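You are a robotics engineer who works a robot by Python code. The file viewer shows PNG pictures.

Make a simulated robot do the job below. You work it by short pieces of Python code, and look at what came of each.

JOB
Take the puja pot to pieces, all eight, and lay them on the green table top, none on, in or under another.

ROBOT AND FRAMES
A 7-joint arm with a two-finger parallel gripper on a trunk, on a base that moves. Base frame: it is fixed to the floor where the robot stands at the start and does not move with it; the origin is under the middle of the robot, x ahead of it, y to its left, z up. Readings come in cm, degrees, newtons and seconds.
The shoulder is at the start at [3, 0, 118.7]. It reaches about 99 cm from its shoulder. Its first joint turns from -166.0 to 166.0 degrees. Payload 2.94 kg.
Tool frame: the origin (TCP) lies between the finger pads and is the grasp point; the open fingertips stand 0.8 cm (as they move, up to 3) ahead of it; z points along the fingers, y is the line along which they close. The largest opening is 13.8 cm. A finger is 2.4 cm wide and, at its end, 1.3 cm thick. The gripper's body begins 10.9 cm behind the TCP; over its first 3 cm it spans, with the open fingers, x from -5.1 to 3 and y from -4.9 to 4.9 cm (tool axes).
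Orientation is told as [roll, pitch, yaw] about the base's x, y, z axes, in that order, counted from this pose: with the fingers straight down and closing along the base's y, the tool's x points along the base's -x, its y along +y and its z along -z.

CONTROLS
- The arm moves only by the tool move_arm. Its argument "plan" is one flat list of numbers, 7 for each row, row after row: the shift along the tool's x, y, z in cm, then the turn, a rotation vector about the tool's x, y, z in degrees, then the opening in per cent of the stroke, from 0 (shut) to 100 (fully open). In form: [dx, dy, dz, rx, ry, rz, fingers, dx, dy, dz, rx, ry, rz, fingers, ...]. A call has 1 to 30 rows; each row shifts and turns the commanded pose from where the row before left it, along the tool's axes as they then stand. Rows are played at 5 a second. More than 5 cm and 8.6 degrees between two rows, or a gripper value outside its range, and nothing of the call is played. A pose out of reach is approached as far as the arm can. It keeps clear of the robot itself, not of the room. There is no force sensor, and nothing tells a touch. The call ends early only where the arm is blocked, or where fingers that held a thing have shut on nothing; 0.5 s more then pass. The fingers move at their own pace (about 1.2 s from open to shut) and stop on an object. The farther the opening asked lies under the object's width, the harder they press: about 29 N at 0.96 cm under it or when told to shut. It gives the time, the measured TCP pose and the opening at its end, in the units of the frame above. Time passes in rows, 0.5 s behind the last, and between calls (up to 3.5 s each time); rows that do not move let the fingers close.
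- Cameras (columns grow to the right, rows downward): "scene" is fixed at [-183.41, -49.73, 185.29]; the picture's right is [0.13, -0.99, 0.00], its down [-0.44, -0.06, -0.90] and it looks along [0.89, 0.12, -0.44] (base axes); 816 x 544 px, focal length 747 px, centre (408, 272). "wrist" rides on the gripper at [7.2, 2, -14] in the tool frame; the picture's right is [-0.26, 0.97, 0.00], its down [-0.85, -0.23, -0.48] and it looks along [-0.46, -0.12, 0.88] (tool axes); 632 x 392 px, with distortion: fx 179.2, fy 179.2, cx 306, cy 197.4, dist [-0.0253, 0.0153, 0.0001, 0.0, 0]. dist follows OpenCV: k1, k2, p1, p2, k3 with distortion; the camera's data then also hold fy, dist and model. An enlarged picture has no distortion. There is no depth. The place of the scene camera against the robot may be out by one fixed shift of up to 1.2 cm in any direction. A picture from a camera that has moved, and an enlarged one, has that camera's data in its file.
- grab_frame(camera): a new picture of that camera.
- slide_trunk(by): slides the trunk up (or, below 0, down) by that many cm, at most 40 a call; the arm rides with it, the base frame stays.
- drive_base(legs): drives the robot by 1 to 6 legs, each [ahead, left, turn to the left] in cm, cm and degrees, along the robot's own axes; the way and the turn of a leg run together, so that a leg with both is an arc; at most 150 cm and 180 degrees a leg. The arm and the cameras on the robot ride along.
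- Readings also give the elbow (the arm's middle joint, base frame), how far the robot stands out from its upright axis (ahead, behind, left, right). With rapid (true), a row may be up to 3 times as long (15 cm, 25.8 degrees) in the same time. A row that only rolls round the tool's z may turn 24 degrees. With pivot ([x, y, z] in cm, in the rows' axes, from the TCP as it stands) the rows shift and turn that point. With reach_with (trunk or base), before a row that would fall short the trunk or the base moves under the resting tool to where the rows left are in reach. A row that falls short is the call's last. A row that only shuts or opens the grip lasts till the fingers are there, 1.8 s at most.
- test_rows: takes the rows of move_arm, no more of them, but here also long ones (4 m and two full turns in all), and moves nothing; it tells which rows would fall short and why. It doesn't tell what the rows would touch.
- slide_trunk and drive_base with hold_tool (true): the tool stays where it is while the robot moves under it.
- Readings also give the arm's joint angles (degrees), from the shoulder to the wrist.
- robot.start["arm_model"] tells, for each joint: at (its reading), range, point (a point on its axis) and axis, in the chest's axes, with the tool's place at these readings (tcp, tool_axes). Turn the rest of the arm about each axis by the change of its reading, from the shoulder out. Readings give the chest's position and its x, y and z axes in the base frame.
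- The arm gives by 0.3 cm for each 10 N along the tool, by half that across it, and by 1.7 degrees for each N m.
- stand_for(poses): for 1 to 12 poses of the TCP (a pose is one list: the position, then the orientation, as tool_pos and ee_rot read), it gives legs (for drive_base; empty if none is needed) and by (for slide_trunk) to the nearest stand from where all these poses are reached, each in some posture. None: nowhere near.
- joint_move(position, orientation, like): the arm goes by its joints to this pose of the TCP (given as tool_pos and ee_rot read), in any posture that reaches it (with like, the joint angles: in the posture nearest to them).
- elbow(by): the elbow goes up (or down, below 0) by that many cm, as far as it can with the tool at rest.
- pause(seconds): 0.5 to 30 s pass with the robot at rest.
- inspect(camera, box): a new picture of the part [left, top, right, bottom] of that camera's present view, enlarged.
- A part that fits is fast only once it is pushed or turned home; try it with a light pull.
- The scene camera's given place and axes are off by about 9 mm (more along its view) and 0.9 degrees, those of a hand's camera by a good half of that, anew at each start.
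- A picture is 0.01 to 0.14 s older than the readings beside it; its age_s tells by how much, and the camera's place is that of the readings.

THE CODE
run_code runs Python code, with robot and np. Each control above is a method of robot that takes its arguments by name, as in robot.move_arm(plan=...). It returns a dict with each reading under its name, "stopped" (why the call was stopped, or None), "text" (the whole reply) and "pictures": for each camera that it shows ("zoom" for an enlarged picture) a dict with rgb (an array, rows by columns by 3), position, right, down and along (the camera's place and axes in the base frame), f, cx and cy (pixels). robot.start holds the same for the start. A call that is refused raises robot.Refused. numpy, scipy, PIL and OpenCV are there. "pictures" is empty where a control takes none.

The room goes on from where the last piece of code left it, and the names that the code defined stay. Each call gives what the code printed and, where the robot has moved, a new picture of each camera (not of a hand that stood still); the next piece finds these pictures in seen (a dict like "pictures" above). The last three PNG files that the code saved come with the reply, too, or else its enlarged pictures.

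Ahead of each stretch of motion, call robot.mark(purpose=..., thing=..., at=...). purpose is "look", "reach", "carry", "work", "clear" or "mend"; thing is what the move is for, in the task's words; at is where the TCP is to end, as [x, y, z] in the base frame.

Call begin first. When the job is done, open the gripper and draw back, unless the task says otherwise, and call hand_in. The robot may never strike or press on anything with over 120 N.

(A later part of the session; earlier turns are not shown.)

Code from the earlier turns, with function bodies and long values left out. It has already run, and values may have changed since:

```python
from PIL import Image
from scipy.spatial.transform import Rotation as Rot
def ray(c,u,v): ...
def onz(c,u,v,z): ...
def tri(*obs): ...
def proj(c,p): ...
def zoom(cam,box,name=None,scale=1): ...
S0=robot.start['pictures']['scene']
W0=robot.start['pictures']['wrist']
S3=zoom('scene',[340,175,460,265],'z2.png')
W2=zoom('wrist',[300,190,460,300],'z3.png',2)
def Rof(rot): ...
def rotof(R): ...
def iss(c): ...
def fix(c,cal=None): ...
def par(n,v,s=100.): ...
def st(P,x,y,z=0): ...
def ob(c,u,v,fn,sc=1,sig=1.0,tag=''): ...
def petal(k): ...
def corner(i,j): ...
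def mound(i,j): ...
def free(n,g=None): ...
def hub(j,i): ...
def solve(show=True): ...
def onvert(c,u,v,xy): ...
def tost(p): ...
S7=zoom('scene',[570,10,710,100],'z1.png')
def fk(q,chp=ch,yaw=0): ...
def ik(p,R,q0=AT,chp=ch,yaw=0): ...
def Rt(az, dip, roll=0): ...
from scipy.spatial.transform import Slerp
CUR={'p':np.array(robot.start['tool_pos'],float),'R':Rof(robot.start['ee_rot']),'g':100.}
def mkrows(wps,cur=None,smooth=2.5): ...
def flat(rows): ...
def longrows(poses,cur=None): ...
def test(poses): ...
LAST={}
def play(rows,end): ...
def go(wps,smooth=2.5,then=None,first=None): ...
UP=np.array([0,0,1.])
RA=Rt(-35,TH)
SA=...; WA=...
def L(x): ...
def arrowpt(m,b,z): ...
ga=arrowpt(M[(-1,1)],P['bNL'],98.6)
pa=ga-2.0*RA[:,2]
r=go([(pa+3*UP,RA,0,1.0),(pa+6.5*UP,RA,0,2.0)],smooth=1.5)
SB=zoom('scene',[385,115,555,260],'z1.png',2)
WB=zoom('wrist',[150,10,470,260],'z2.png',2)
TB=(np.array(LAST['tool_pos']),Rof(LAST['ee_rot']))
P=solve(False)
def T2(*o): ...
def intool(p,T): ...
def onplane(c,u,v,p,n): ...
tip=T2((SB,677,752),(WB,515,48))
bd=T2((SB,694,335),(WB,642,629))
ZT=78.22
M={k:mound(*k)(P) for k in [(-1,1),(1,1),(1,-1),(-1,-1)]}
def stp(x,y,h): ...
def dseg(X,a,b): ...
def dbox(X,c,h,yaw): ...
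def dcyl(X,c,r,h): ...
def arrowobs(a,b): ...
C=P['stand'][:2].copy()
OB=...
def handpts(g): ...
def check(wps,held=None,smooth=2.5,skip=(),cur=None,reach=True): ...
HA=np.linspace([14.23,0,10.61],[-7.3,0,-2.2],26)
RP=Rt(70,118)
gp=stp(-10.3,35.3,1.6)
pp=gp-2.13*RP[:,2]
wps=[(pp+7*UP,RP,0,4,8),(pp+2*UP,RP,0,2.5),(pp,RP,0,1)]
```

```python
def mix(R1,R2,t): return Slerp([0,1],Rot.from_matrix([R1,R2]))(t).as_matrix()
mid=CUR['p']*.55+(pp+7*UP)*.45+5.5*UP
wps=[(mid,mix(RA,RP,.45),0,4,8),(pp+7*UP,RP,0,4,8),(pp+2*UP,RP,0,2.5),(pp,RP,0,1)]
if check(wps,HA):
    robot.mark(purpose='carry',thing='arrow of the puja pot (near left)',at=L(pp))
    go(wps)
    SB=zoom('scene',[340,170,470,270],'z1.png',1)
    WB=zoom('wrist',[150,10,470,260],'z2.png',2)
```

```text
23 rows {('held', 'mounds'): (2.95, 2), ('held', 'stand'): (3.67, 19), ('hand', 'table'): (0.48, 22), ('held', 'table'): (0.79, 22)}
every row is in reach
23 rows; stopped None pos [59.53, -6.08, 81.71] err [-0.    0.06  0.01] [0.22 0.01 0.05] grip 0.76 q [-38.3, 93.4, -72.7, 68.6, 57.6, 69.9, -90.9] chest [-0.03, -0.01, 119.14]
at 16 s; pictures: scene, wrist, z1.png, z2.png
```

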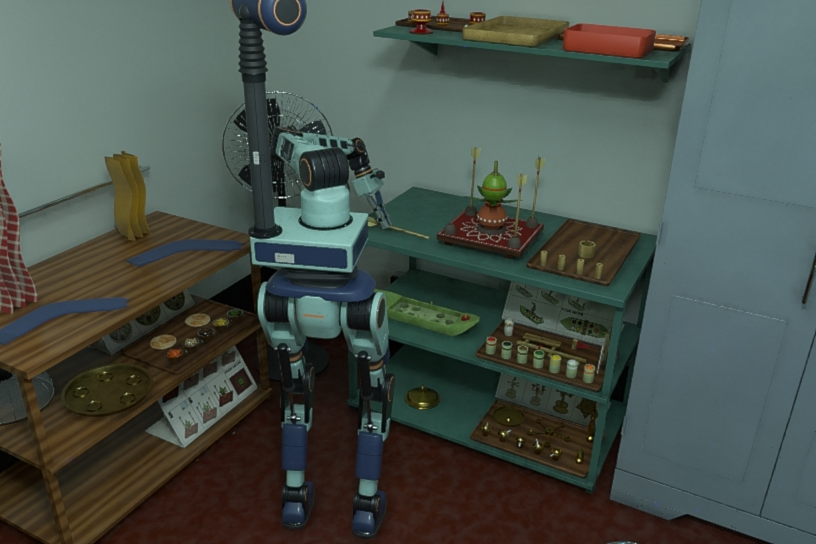

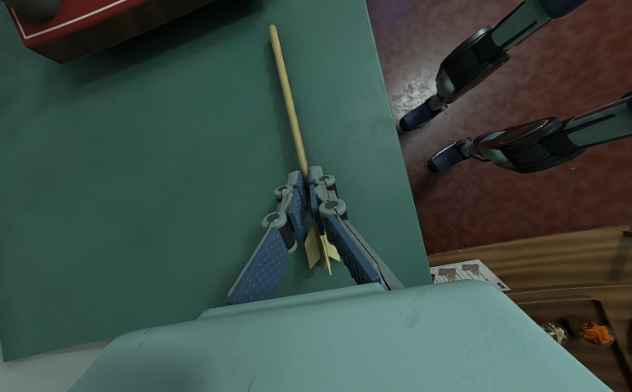

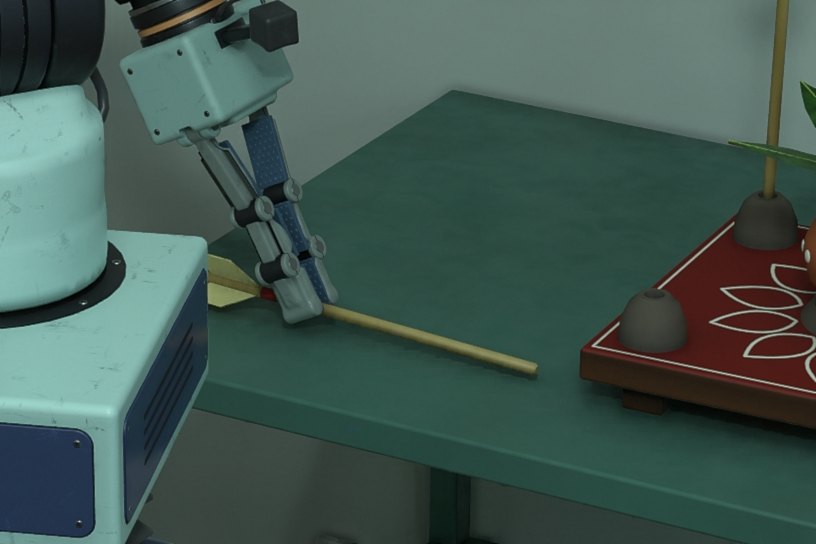

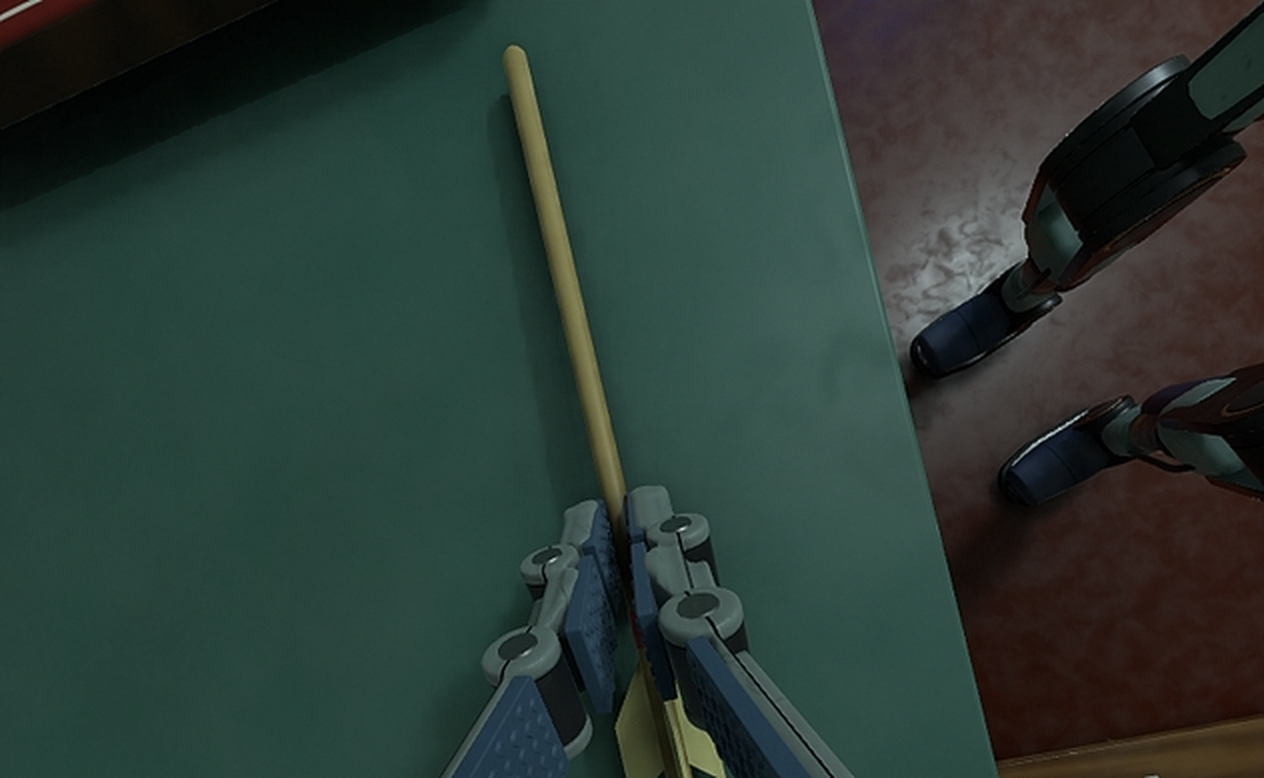

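```python
print('front edge',[tost(onz(fix(WB),u/2,v/2,ZT)) for u,v in ((808,0),(998,770))],'left edge',[tost(onz(fix(seen['wrist']),u,v,ZT)) for u,v in ((3,361),(112,340))])
robot.mark(purpose='clear',thing='arrow of the puja pot (near left)',at=L(pp+6*UP))
go([(pp+6*UP,RP,24,3)],smooth=1,first=24)
WC=zoom('wrist',[150,10,470,290],'z1.png',1)
RB=Rt(-47,30);gb=arrowpt(M[(-1,-1)],P['bNR'],98.6);pb=gb-2.0*RB[:,2]
pre=pb-4.5*RB[:,2]
wps=[(np.array([45,-27,101]),mix(RP,RB,.5),30,4.2,8),(pb-8*RB[:,2],RB,35,4,8),(pre,RB,35,1.8)]
if check(wps):
    robot.mark(purpose='reach',thing='arrow of the puja pot (near right)',at=L(pb))
    go(wps)
    SB=zoom('scene',[350,130,560,270],'z2.png',1)
    WD=zoom('wrist',[160,130,400,310],'z3.png',1)
    print(proj(fix(WD),P['bNR']))
```

```text
front edge [array([-20.68,  19.91]), array([-19.91,  45.61])] left edge [array([34.49, 46.31]), array([19.64, 47.39])]
4 rows; stopped None pos [59.42, -6.2, 87.81] err [-0.11 -0.06  0.11] [ 0.19 -0.07  0.2 ] grip 3.29 q [-39.9, 88.5, -75.9, 72.1, 55.6, 73.3, -94.0] chest [-0.06, 0.01, 119.06]
22 rows {('hand', 'NR'): (2.4, 21)}
every row is in reach
22 rows; stopped None pos [41.72, -48.09, 101.74] err [ 0.01 -0.   -0.11] [-0.17  0.18 -0.23] grip 4.73 q [-0.5, 62.9, -66.4, 125.9, 152.1, 57.5, -113.3] chest [0.08, -0.06, 119.08]
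[387.49 133.24]
at 22 s; pictures: scene, wrist, z1.png, z2.png, z3.png
```

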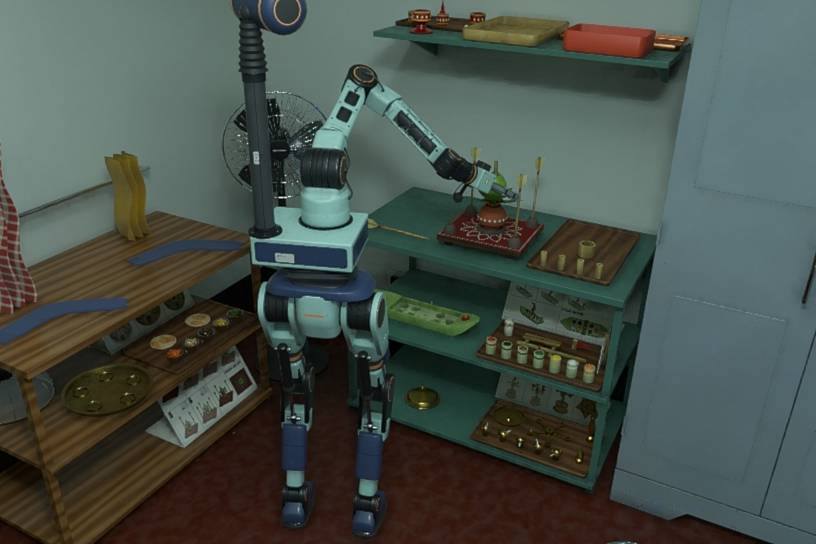

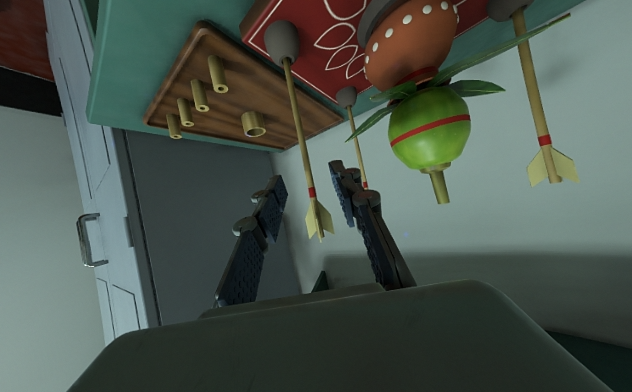

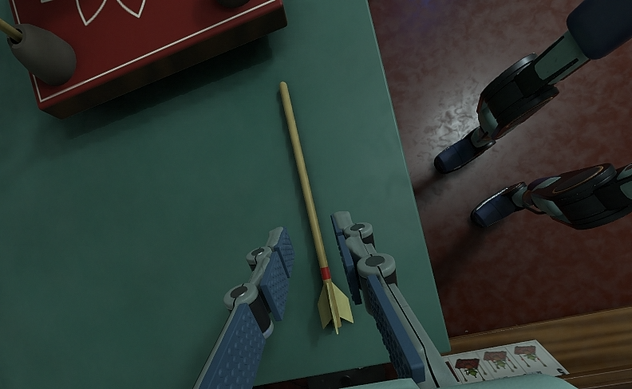

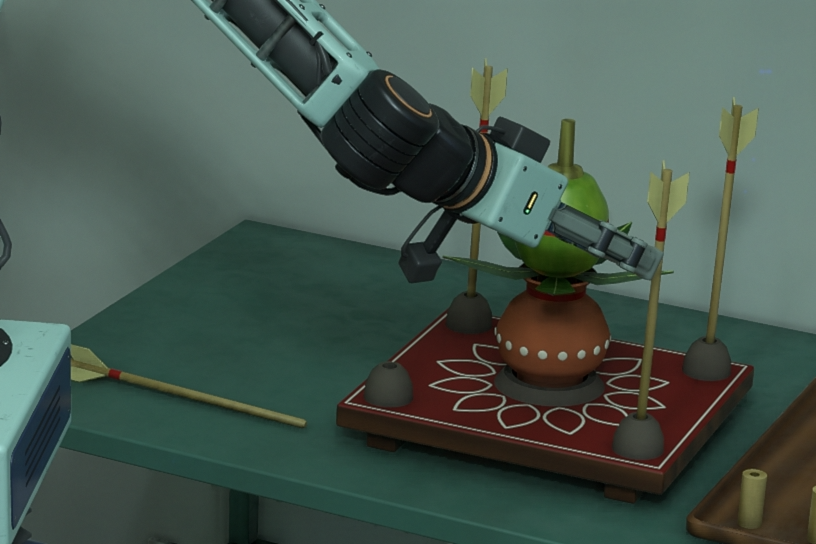

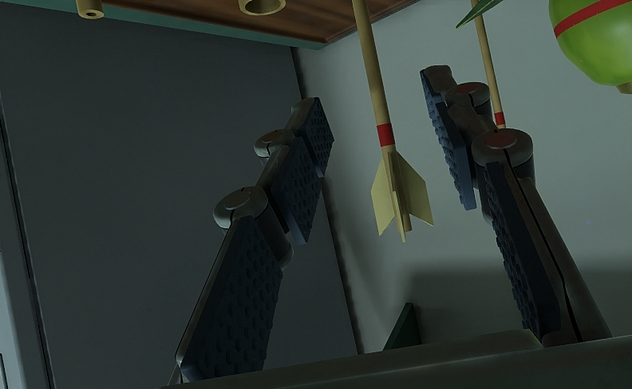

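```python
a1=(onz(fix(WC),283,83,ZT+.4),onz(fix(WC),325,273,ZT+1.1));print([tost(a) for a in a1])
OB['A1']=arrowobs(*a1);del OB['NR']
r=go([(pb,RB,25,1.6)],smooth=1.5,then=0)
assert 0.3<r['grip_width']<1.2
robot.mark(purpose='work',thing='arrow of the puja pot (near right)',at=L(pb+6.5*UP))
r=go([(pb+3*UP,RB,0,1.0),(pb+6.5*UP,RB,0,2.0)],smooth=1.5)
TB=(np.array(LAST['tool_pos']),Rof(LAST['ee_rot']))
SB=zoom('scene',[385,115,555,260],'z1.png',1)
WB2=zoom('wrist',[150,10,470,260],'z2.png',2)
print(proj(fix(WB2),TB[0]+TB[1]@HA[0])*2,proj(fix(SB),TB[0]+TB[1]@HA[0]))
gp=stp(-15.8,35.5,1.55);pp=gp-2.13*RP[:,2]
wps=[(np.array([40,-36,108]),mix(RB,RP,.3),0,4,8),(np.array([47,-17,100]),mix(RB,RP,.7),0,4,8),(pp+7*UP,RP,0,4,8),(pp+2*UP,RP,0,2.5),(pp,RP,0,1)]
check(wps,HA)
```

```text
[array([-11.11,  18.61]), array([-10.08,  38.  ])]
6 rows; stopped None pos [44.26, -50.83, 99.54] err [-0.11  0.11 -0.06] [ 0.16 -0.32 -0.09] grip 0.79 q [3.4, 66.9, -63.3, 118.0, 153.8, 55.1, -111.3] chest [0.09, -0.03, 119.08]
7 rows; stopped None pos [44.2, -50.87, 106.21] err [-0.17  0.07  0.11] [ 0.07 -0.07 -0.23] grip 0.79 q [0.7, 58.6, -68.9, 118.8, 143.7, 51.2, -107.8] chest [0.08, -0.04, 119.08]
[513.08  52.81] [584.21 422.67]
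24 rows {('held', 'mounds'): (3.48, 0), ('hand', 'table'): (0.43, 23), ('hand', 'A1'): (2.79, 23), ('held', 'table'): (0.74, 23), ('held', 'A1'): (3.46, 23)}
every row is in reach
at 26 s; pictures: scene, wrist, z1.png, z2.png
```

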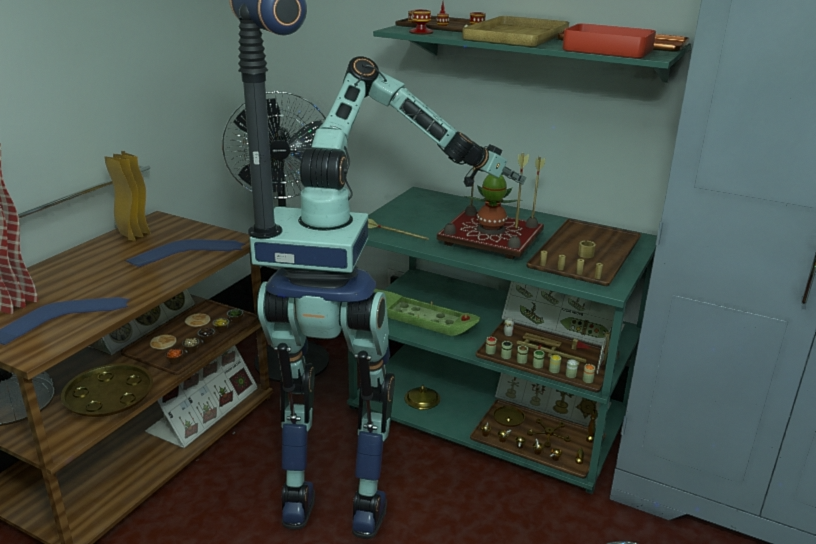

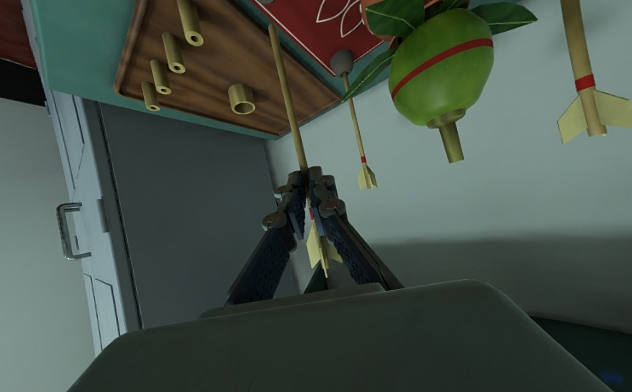

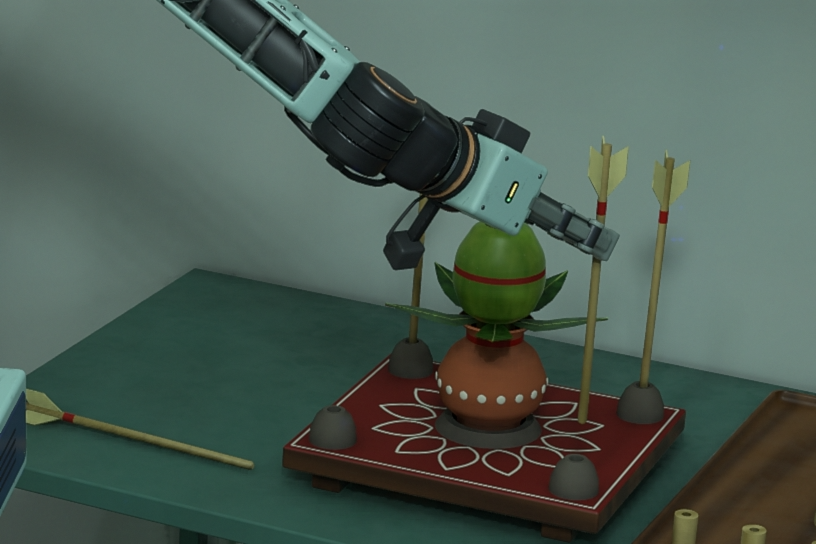

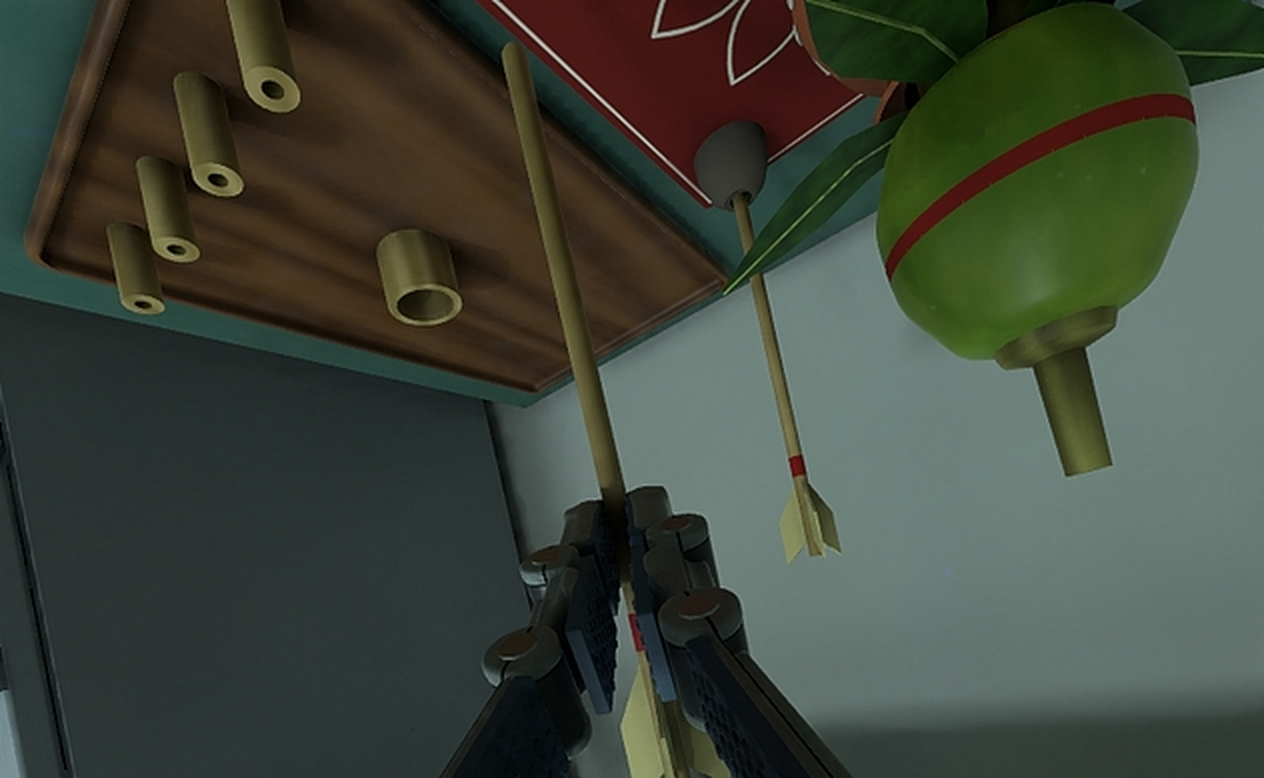

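```python
robot.mark(purpose='carry',thing='arrow of the puja pot (near right)',at=L(pp))
r=go(wps)
assert r['grip_width']>.4 and np.linalg.norm(np.array(r['tool_pos'])-pp)<.4
robot.mark(purpose='clear',thing='arrow of the puja pot (near right)',at=L(pp+6*UP))
go([(pp+6*UP,RP,24,3)],smooth=1,first=24)
WC=zoom('wrist',[150,10,470,290],'z1.png',1)
RC=Rt(-33,30);gc=arrowpt(M[(1,1)],P['bFL'],98.6);pc=gc-2.0*RC[:,2]
wps=[(np.array([58,-19,99]),mix(RP,RC,.6),30,4.2,8),(pc-8*RC[:,2],RC,35,4,8),(pc-4.5*RC[:,2],RC,35,1.8)]
if check(wps):
    robot.mark(purpose='reach',thing='arrow of the puja pot (far left)',at=L(pc))
    go(wps)
    SB=zoom('scene',[350,130,560,270],'z2.png',1)
    WD=zoom('wrist',[160,130,400,310],'z3.png',1)
    print(proj(fix(WD),P['bFL']))
```

```text
24 rows; stopped None pos [54.25, -4.27, 81.51] err [-0.1   0.03 -0.14] [ 0.34  0.06 -0.09] grip 0.79 q [-46.4, 89.4, -68.5, 83.0, 56.8, 64.0, -93.5] chest [-0.05, -0.05, 119.04]
4 rows; stopped None pos [54.11, -4.35, 87.64] err [-0.24 -0.05 -0.01] [-0.22 -0.01 -0.15] grip 3.37 q [-48.3, 84.6, -72.8, 86.0, 53.9, 67.7, -95.8] chest [-0.06, -0.03, 119.07]
21 rows {('hand', 'FL'): (2.37, 20)}
every row is in reach
21 rows; stopped None pos [65.75, -32.92, 101.92] err [0.01 0.01 0.07] [-0.28  0.3  -0.09] grip 4.83 q [-23.1, 71.1, -68.8, 107.5, 149.3, 39.6, -94.4] chest [0.14, 0.11, 119.12]
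[387.84 133.42]
at 38 s; pictures: scene, wrist, z1.png, z2.png, z3.png
```

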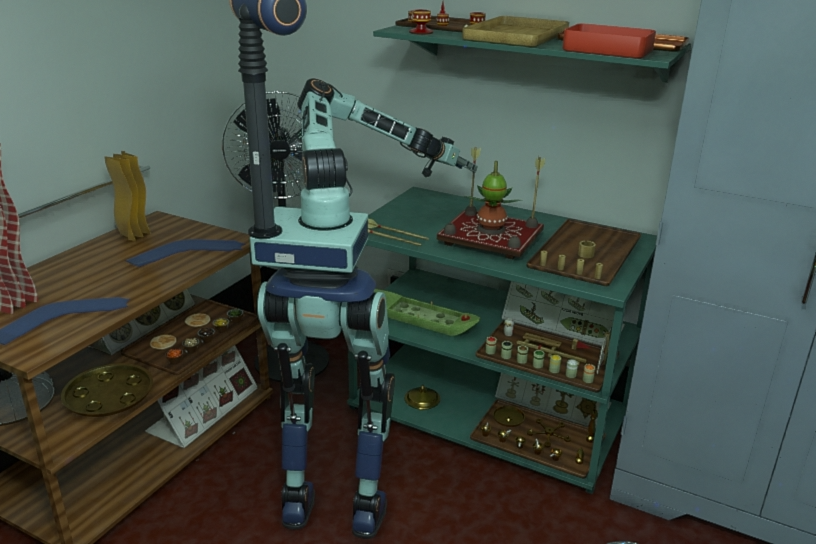

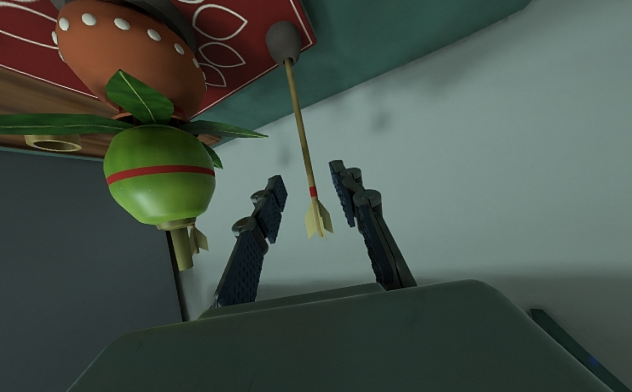

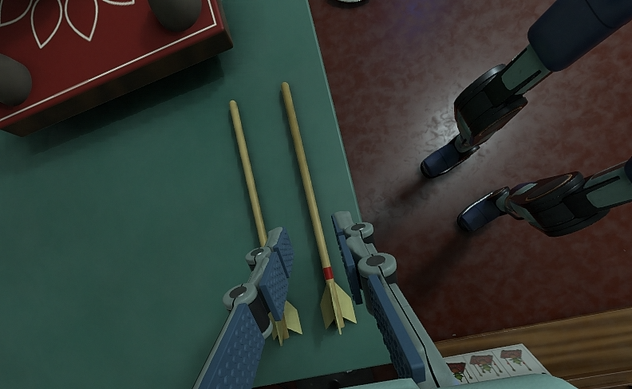

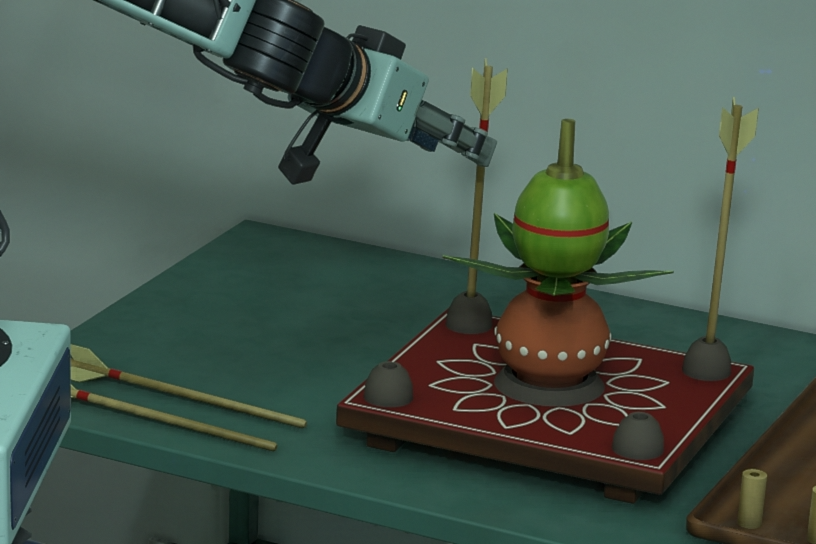

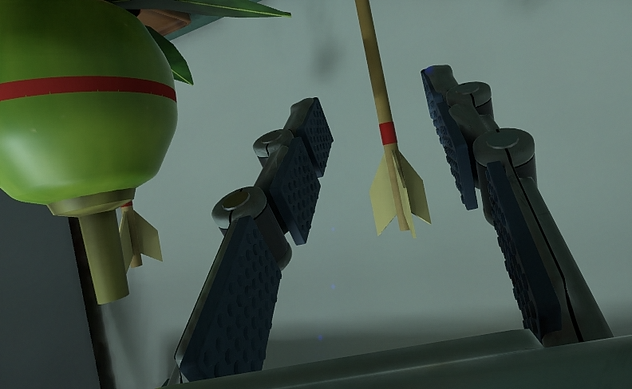

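```python
WE=zoom('wrist',[60,70,260,190],None)
Image.fromarray(np.clip(WE['rgb'].astype(float)*1.8,0,255).astype('uint8')).resize((1264,WE['rgb'].shape[0]*2),Image.LANCZOS).save('z3.png')
a2=(onz(fix(WC),285,83,ZT+.4),onz(fix(WC),328,273,ZT+1.1));print([tost(a) for a in a2])
OB['A2']=arrowobs(*a2);del OB['FL']
r=go([(pc,RC,25,1.6)],smooth=1.5,then=0)
assert 0.3<r['grip_width']<1.2
robot.mark(purpose='work',thing='arrow of the puja pot (far left)',at=L(pc+6.5*UP))
r=go([(pc+3*UP,RC,0,1.0),(pc+6.5*UP,RC,0,2.0)],smooth=1.5)
TB=(np.array(LAST['tool_pos']),Rof(LAST['ee_rot']))
SB=zoom('scene',[385,115,555,260],'z1.png',1)
WB2=zoom('wrist',[150,10,470,260],'z2.png',1)
print(proj(fix(WB2),TB[0]+TB[1]@HA[0]),proj(fix(SB),TB[0]+TB[1]@HA[0]))
gp=stp(-4.9,35.1,1.55);pp=gp-2.13*RP[:,2]
wps=[(CUR['p']*.5+(pp+7*UP)*.5+6*UP,mix(RC,RP,.42),0,4,8),(pp+7*UP,RP,0,4,8),(pp+2*UP,RP,0,2.5),(pp,RP,0,1)]
check(wps,HA)
```

```text
[array([-16.71,  18.78]), array([-15.7 ,  38.25])]
6 rows; stopped None pos [69.07, -34.88, 99.58] err [ 0.06  0.17 -0.02] [-0.12 -0.28 -0.11] grip 0.79 q [-18.0, 75.1, -66.4, 98.4, 150.1, 37.0, -92.3] chest [0.15, 0.12, 119.12]
7 rows; stopped None pos [68.93, -34.98, 106.02] err [-0.08  0.07 -0.08] [-0.17  0.11 -0.15] grip 0.76 q [-18.8, 66.4, -68.3, 99.2, 139.2, 34.4, -88.8] chest [0.13, 0.11, 119.12]
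[257.15  27.61] [418.6  309.99]
23 rows {('held', 'mounds'): (3.06, 1), ('held', 'leaves'): (3.8, 1), ('held', 'stand'): (3.47, 19), ('hand', 'table'): (0.43, 22), ('hand', 'A1'): (2.53, 22), ('held', 'table'): (0.74, 22), ('held', 'A1'): (3.11, 22)}
every row is in reach
at 41 s; pictures: scene, wrist, z3.png, z1.png, z2.png
```

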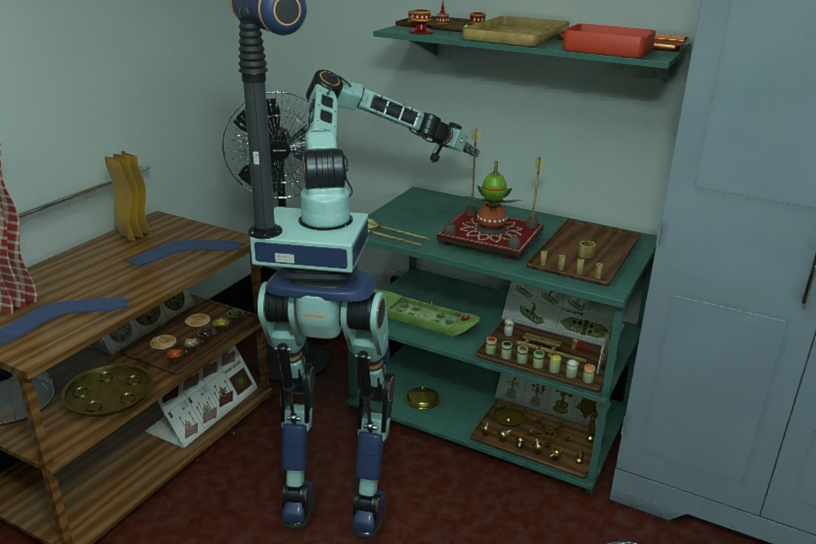

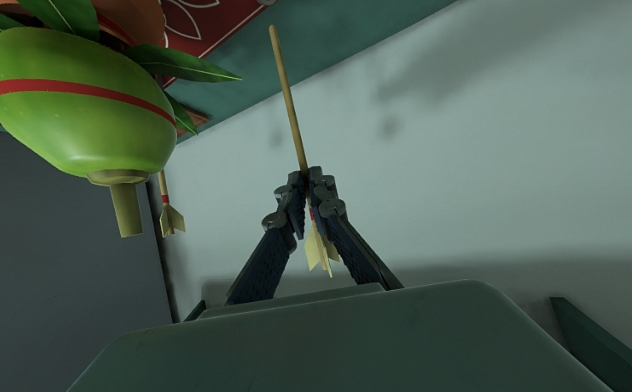

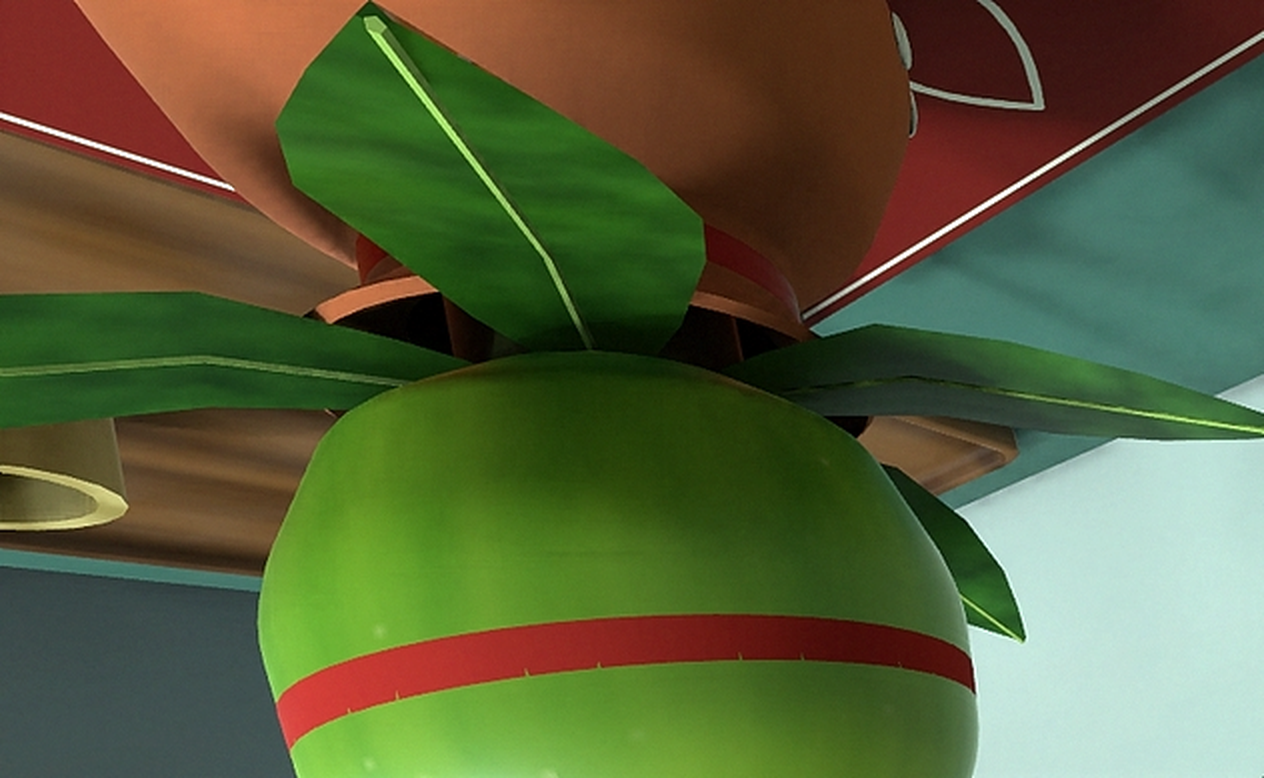

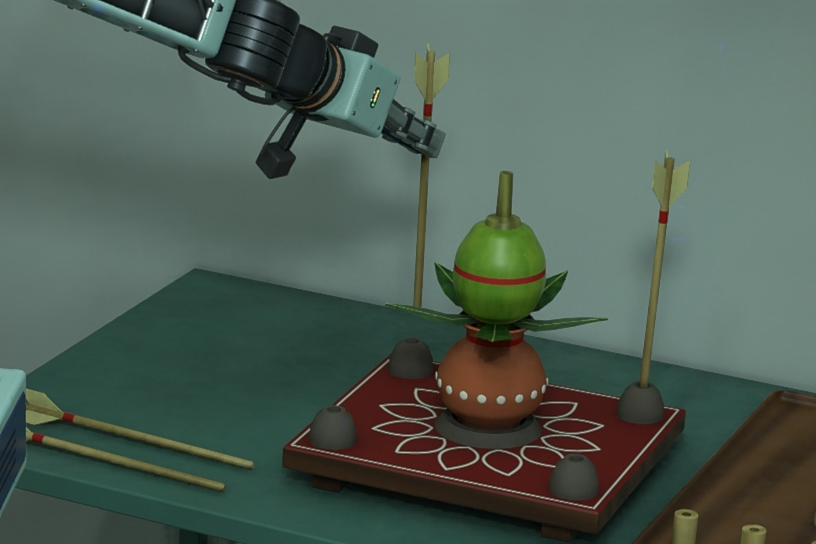

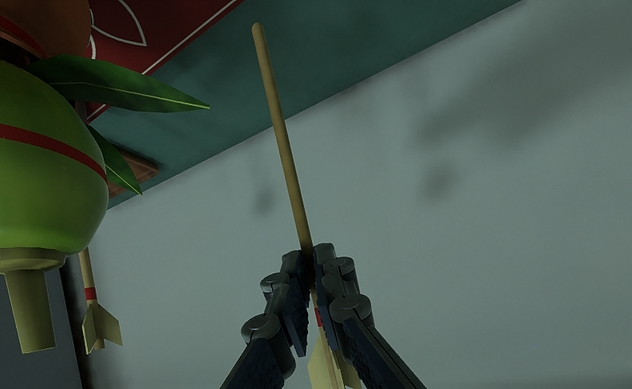

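```python
robot.mark(purpose='carry',thing='arrow of the puja pot (far left)',at=L(pp))
r=go(wps)
assert r['grip_width']>.4 and np.linalg.norm(np.array(r['tool_pos'])-pp)<.4
robot.mark(purpose='clear',thing='arrow of the puja pot (far left)',at=L(pp+6*UP))
go([(pp+6*UP,RP,24,3)],smooth=1,first=24)
WC=zoom('wrist',[150,10,470,290],'z1.png',1)
print(LAST['text'])
```

```text
23 rows; stopped None pos [64.48, -8.03, 81.66] err [-0.14 -0.07  0.01] [ 0.03 -0.2  -0.11] grip 0.76 q [-26.6, 92.1, -67.4, 50.1, 47.4, 72.7, -82.4] chest [-0.05, -0.03, 118.81]
4 rows; stopped None pos [64.48, -7.93, 87.61] err [-0.14  0.03 -0.04] [ 0.09 -0.03 -0.  ] grip 3.28 q [-28.0, 86.0, -67.8, 53.9, 44.3, 75.3, -85.2] chest [-0.05, -0.03, 118.8]
time: 48.1
tool_pos: [64.48, -7.93, 87.61]
ee_rot: [0.0, 27.9, 70.0]
grip_width: 3.28
joint angles: [-28.0, 86.0, -67.8, 53.9, 44.3, 75.3, -85.2]
elbow: [36.37, 14.09, 119.68]
joints allow a turn about the tool's z of: [260.0, -110.0]
trunk travel left (down, up): [-41.2, 4.2]
robot x, y, heading: [0.3, 0.07, 0.1]
stands out: [73.6, 28.3, 28.3, 28.3]
chest position: [-0.05, -0.03, 118.8]
chest axes: [[1.0, 0.0, 0.0], [0.0, 1.0, 0.0], [0.0, 0.0, 1.0]]
at 48 s; pictures: scene, wrist, z1.png
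```

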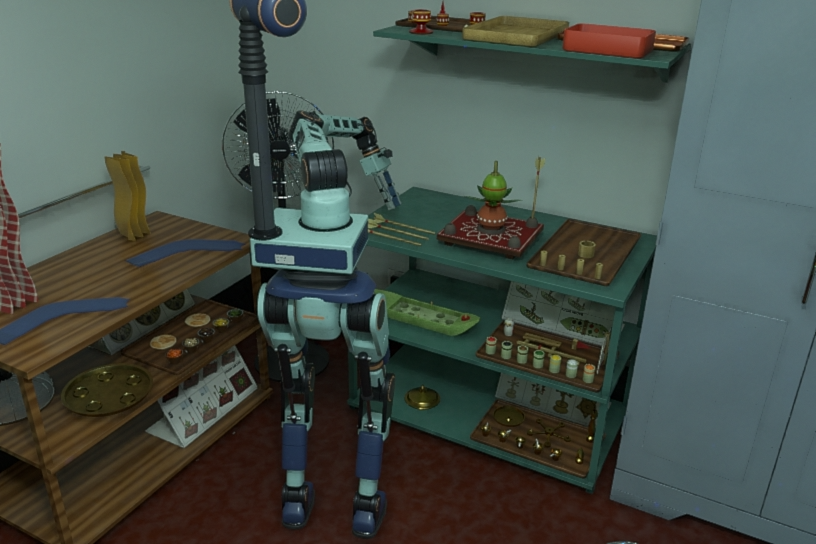

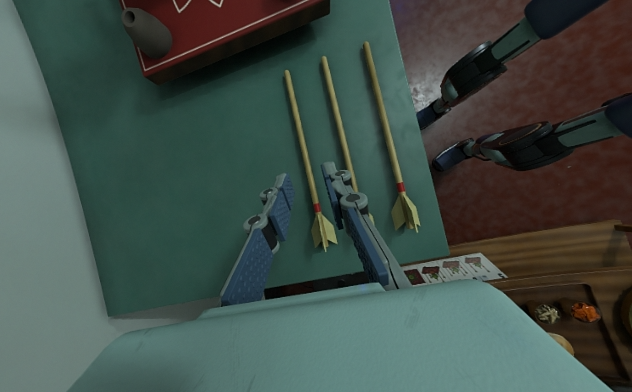

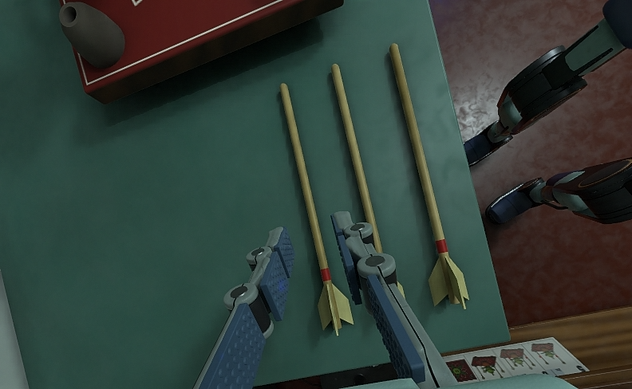

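```python
a3=(onz(fix(WC),284,84,ZT+.4),onz(fix(WC),325,274,ZT+1.1));print([tost(a) for a in a3])
OB['A3']=arrowobs(*a3)
print('corners',tost(onz(fix(WC),510,342,ZT)),tost(onz(fix(seen['wrist']),108,317,ZT)))
robot.mark(purpose='reach',thing='arrow of the puja pot (far right)',at=L(CUR['p']))
r=robot.drive_base(legs=[[14,-6.8,-20]],hold_tool=True);print(r['text']);print(r['stopped'])
print(np.array(r['tool_pos'])-CUR['p'])
CUR.update(p=np.array(r['tool_pos']),R=Rof(r['ee_rot']))
RD=Rt(-15,32);gd=arrowpt(M[(1,-1)],P['bFR'],98.6);pd=gd-2.0*RD[:,2]
wps=[(np.array([52,-22,106]),mix(RP,RD,.35),28,4.3,8),(np.array([45,-42,111]),mix(RP,RD,.72),30,4.3,8),(pd-16*RD[:,2],RD,30,4,8),(pd-8*RD[:,2],RD,30,3.5,8),(pd-4.5*RD[:,2],RD,30,1.8)]
check(wps)
```

```text
[array([-5.79, 18.71]), array([-4.62, 38.15])]
corners [-19.63  49.02] [34.72 46.85]
time: 51.8
tool_pos: [64.6, -7.78, 87.69]
ee_rot: [-0.1, 27.9, 70.1]
grip_width: 3.28
joint angles: [-74.3, 79.7, -66.9, 88.1, 47.7, 66.0, -87.0]
elbow: [38.73, 17.21, 124.3]
trunk travel left (down, up): [-41.3, 4.1]
robot x, y, heading: [12.5, -8.78, -19.5]
stands out: [53.2, 28.3, 40.2, 28.3]
chest position: [12.52, -9.01, 119.25]
chest axes: [[0.9408, -0.3388, 0.0002], [0.3388, 0.9408, 0.0002], [-0.0002, -0.0001, 1.0]]
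None
[-0.02  0.18  0.04]
23 rows {('hand', 'FR'): (2.09, 22)}
every row is in reach
at 52 s; pictures: scene, wrist
```

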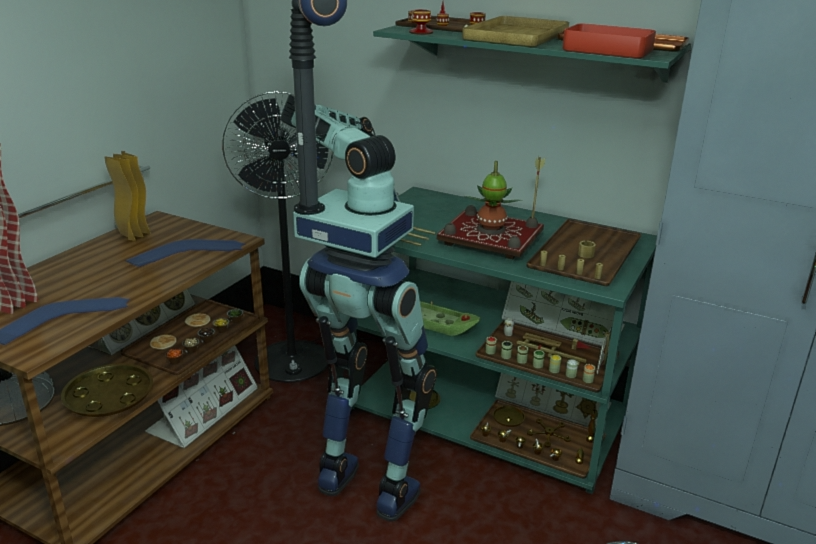

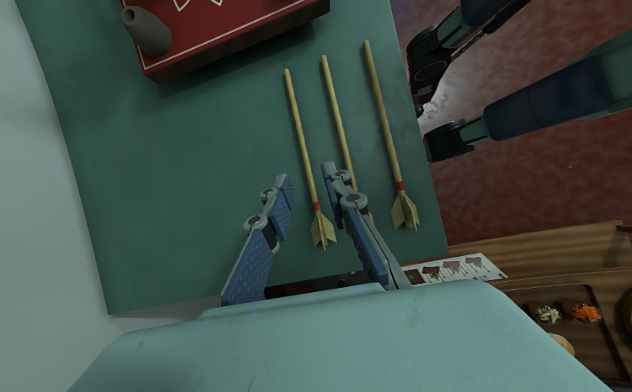

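```python
wps=[(np.array([54,-23,104]),mix(RP,RD,.35),28,4.3,8),(np.array([48,-42,110]),mix(RP,RD,.72),30,4.3,8),(pd-13*RD[:,2],RD,30,4,8),(pd-8*RD[:,2],RD,30,3.5,8),(pd-4.5*RD[:,2],RD,30,1.8)]
ok=check(wps)
rows,end,poses=mkrows(wps)
dmin=min(OB['coco'](handpts(30)@R.T+p).min() for p,R in poses);print(dmin)
check([(pd,RD,25,1.6)],cur=end,reach=False)
if ok and dmin>3:
    robot.mark(purpose='reach',thing='arrow of the puja pot (far right)',at=L(pd))
    go(wps)
    SB=zoom('scene',[400,130,580,270],'z2.png',1)
    WD=zoom('wrist',[160,130,400,310],'z3.png',1)
    print(proj(fix(WD),P['bFR']))
```

```text
21 rows {('hand', 'FR'): (2.09, 20)}
every row is in reach
4.352484021572309
6 rows {('hand', 'FR'): (1.29, 5), ('hand', 'leaves'): (3.05, 4)}
21 rows; stopped None pos [58.27, -56.46, 102.04] err [ 0.02  0.05 -0.  ] [0.18 0.06 0.35] grip 4.15 q [6.6, 50.3, -47.0, 111.6, 120.2, 68.3, -131.9] chest [12.54, -9.01, 119.2]
[384.19 134.67]
at 56 s; pictures: scene, wrist, z2.png, z3.png
```

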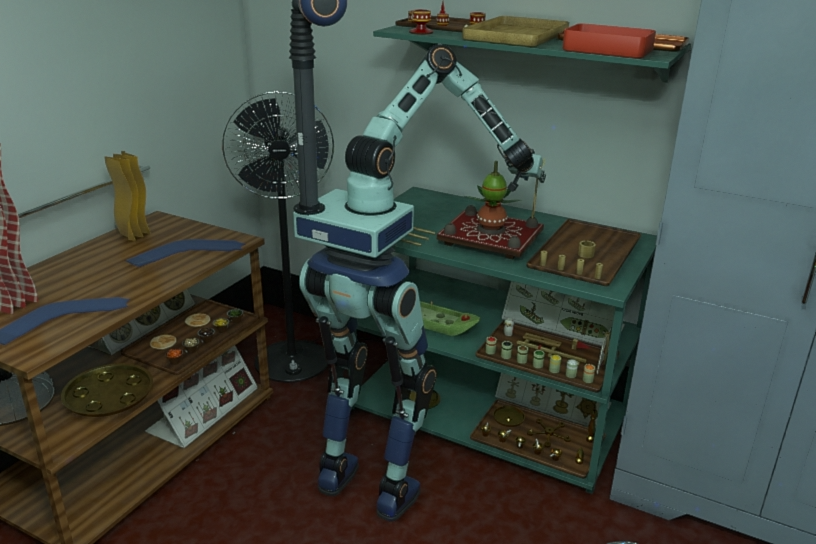

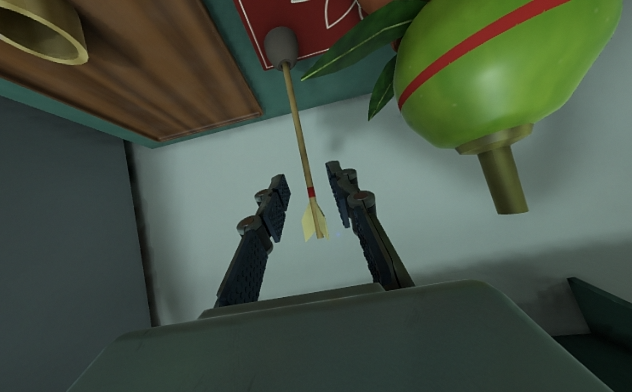

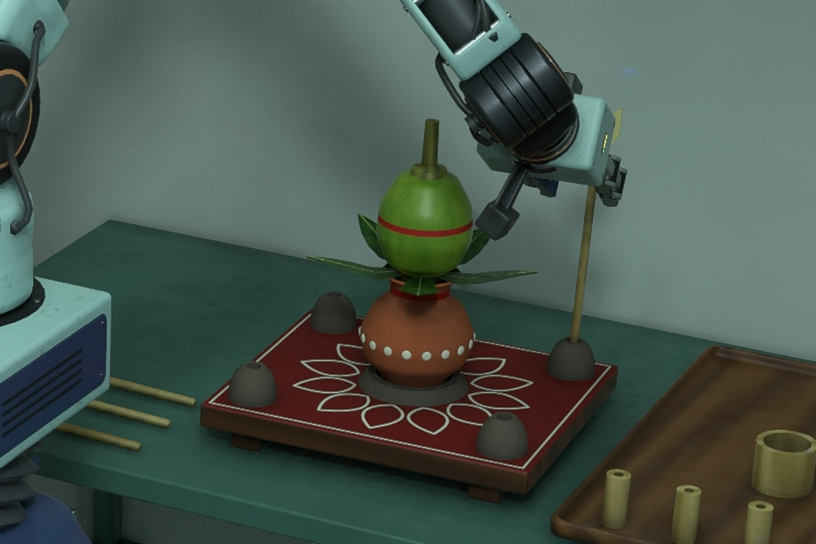

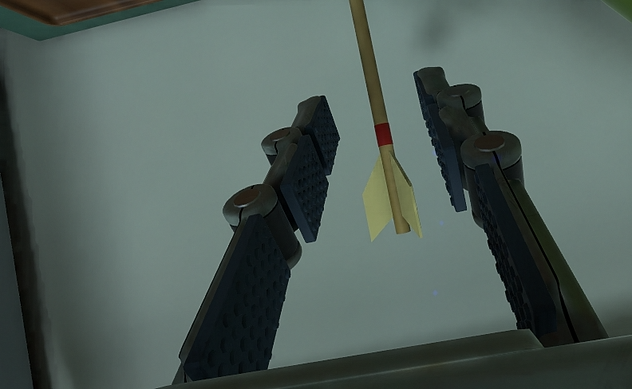

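```python
for z in (142,143,144): print('shelf',z,tost(onz(fix(S7),706,206,z)),tost(onz(fix(S7),576,316,z)),tost(onz(fix(S0),374,32,z)))
OB['shelf']=lambda X:dbox(X,stp(16,0,142.3-ZT),np.array([19,52,1.2]),-20)
OB['wall']=lambda X:dbox(X,stp(44,0,20),np.array([10,100,100]),-20)
del OB['FR']
r=go([(pd,RD,25,1.6)],smooth=1.5,then=0)
assert 0.3<r['grip_width']<1.2
robot.mark(purpose='work',thing='arrow of the puja pot (far right)',at=L(pd+9*UP))
r=go([(pd+3*UP,RD,0,1.0),(pd+9*UP,RD,0,2.5)],smooth=1.5)
TB=(np.array(LAST['tool_pos']),Rof(LAST['ee_rot']))
SB=zoom('scene',[415,105,585,250],'z1.png',2)
WB2=zoom('wrist',[150,10,470,260],'z2.png',2)
HD=(HA-[0,0,2.1])@Rot.from_euler('y',-2,degrees=True).as_matrix().T+[0,0,2.1];print(HD[0])
print(proj(fix(WB2),TB[0]+TB[1]@HD[0])*2,proj(fix(SB),TB[0]+TB[1]@HD[0])*2)
RP4=Rt(70,120)
gp=stp(0.4,34.9,1.65);pp=gp-2.13*RP4[:,2]
wps=[(np.array([55,-54.5,117.5]),mix(RD,RP4,.08),0,3.5,8),(np.array([46,-42,117]),mix(RD,RP4,.28),0,4,8),(np.array([55,-21,106]),mix(RD,RP4,.6),0,4,8),(pp+7*UP,RP4,0,4,8),(pp+2*UP,RP4,0,2.5),(pp,RP4,0,1)]
check(wps,HD)
```

```text
shelf 142 [ 45.36 -49.57] [  7.67 -48.2 ] [10.5  51.54]
shelf 143 [ 38.89 -50.23] [  2.11 -48.89] [ 4.87 48.48]
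shelf 144 [ 32.43 -50.89] [ -3.46 -49.58] [-0.76 45.42]
6 rows; stopped None pos [61.79, -57.34, 99.62] err [-0.15  0.16 -0.04] [ 0.26 -0.07 -0.08] grip 0.79 q [6.5, 54.6, -44.0, 105.8, 123.7, 65.1, -130.2] chest [12.54, -9.01, 119.2]
7 rows; stopped None pos [61.89, -57.47, 108.65] err [-0.05  0.03 -0.01] [-0.13  0.14 -0.05] grip 0.79 q [2.8, 44.4, -49.6, 106.3, 113.7, 62.3, -121.4] chest [12.54, -9.01, 119.24]
[13.92  0.   11.1 ]
[523.87  74.54] [1080.4   727.92]
27 rows {('held', 'leaves'): (2.71, 2), ('held', 'stand'): (3.27, 23), ('hand', 'table'): (0.5, 26), ('hand', 'A3'): (2.68, 26), ('held', 'table'): (0.84, 26), ('held', 'A3'): (2.94, 26)}
every row is in reach
at 60 s; pictures: scene, wrist, z1.png, z2.png
```

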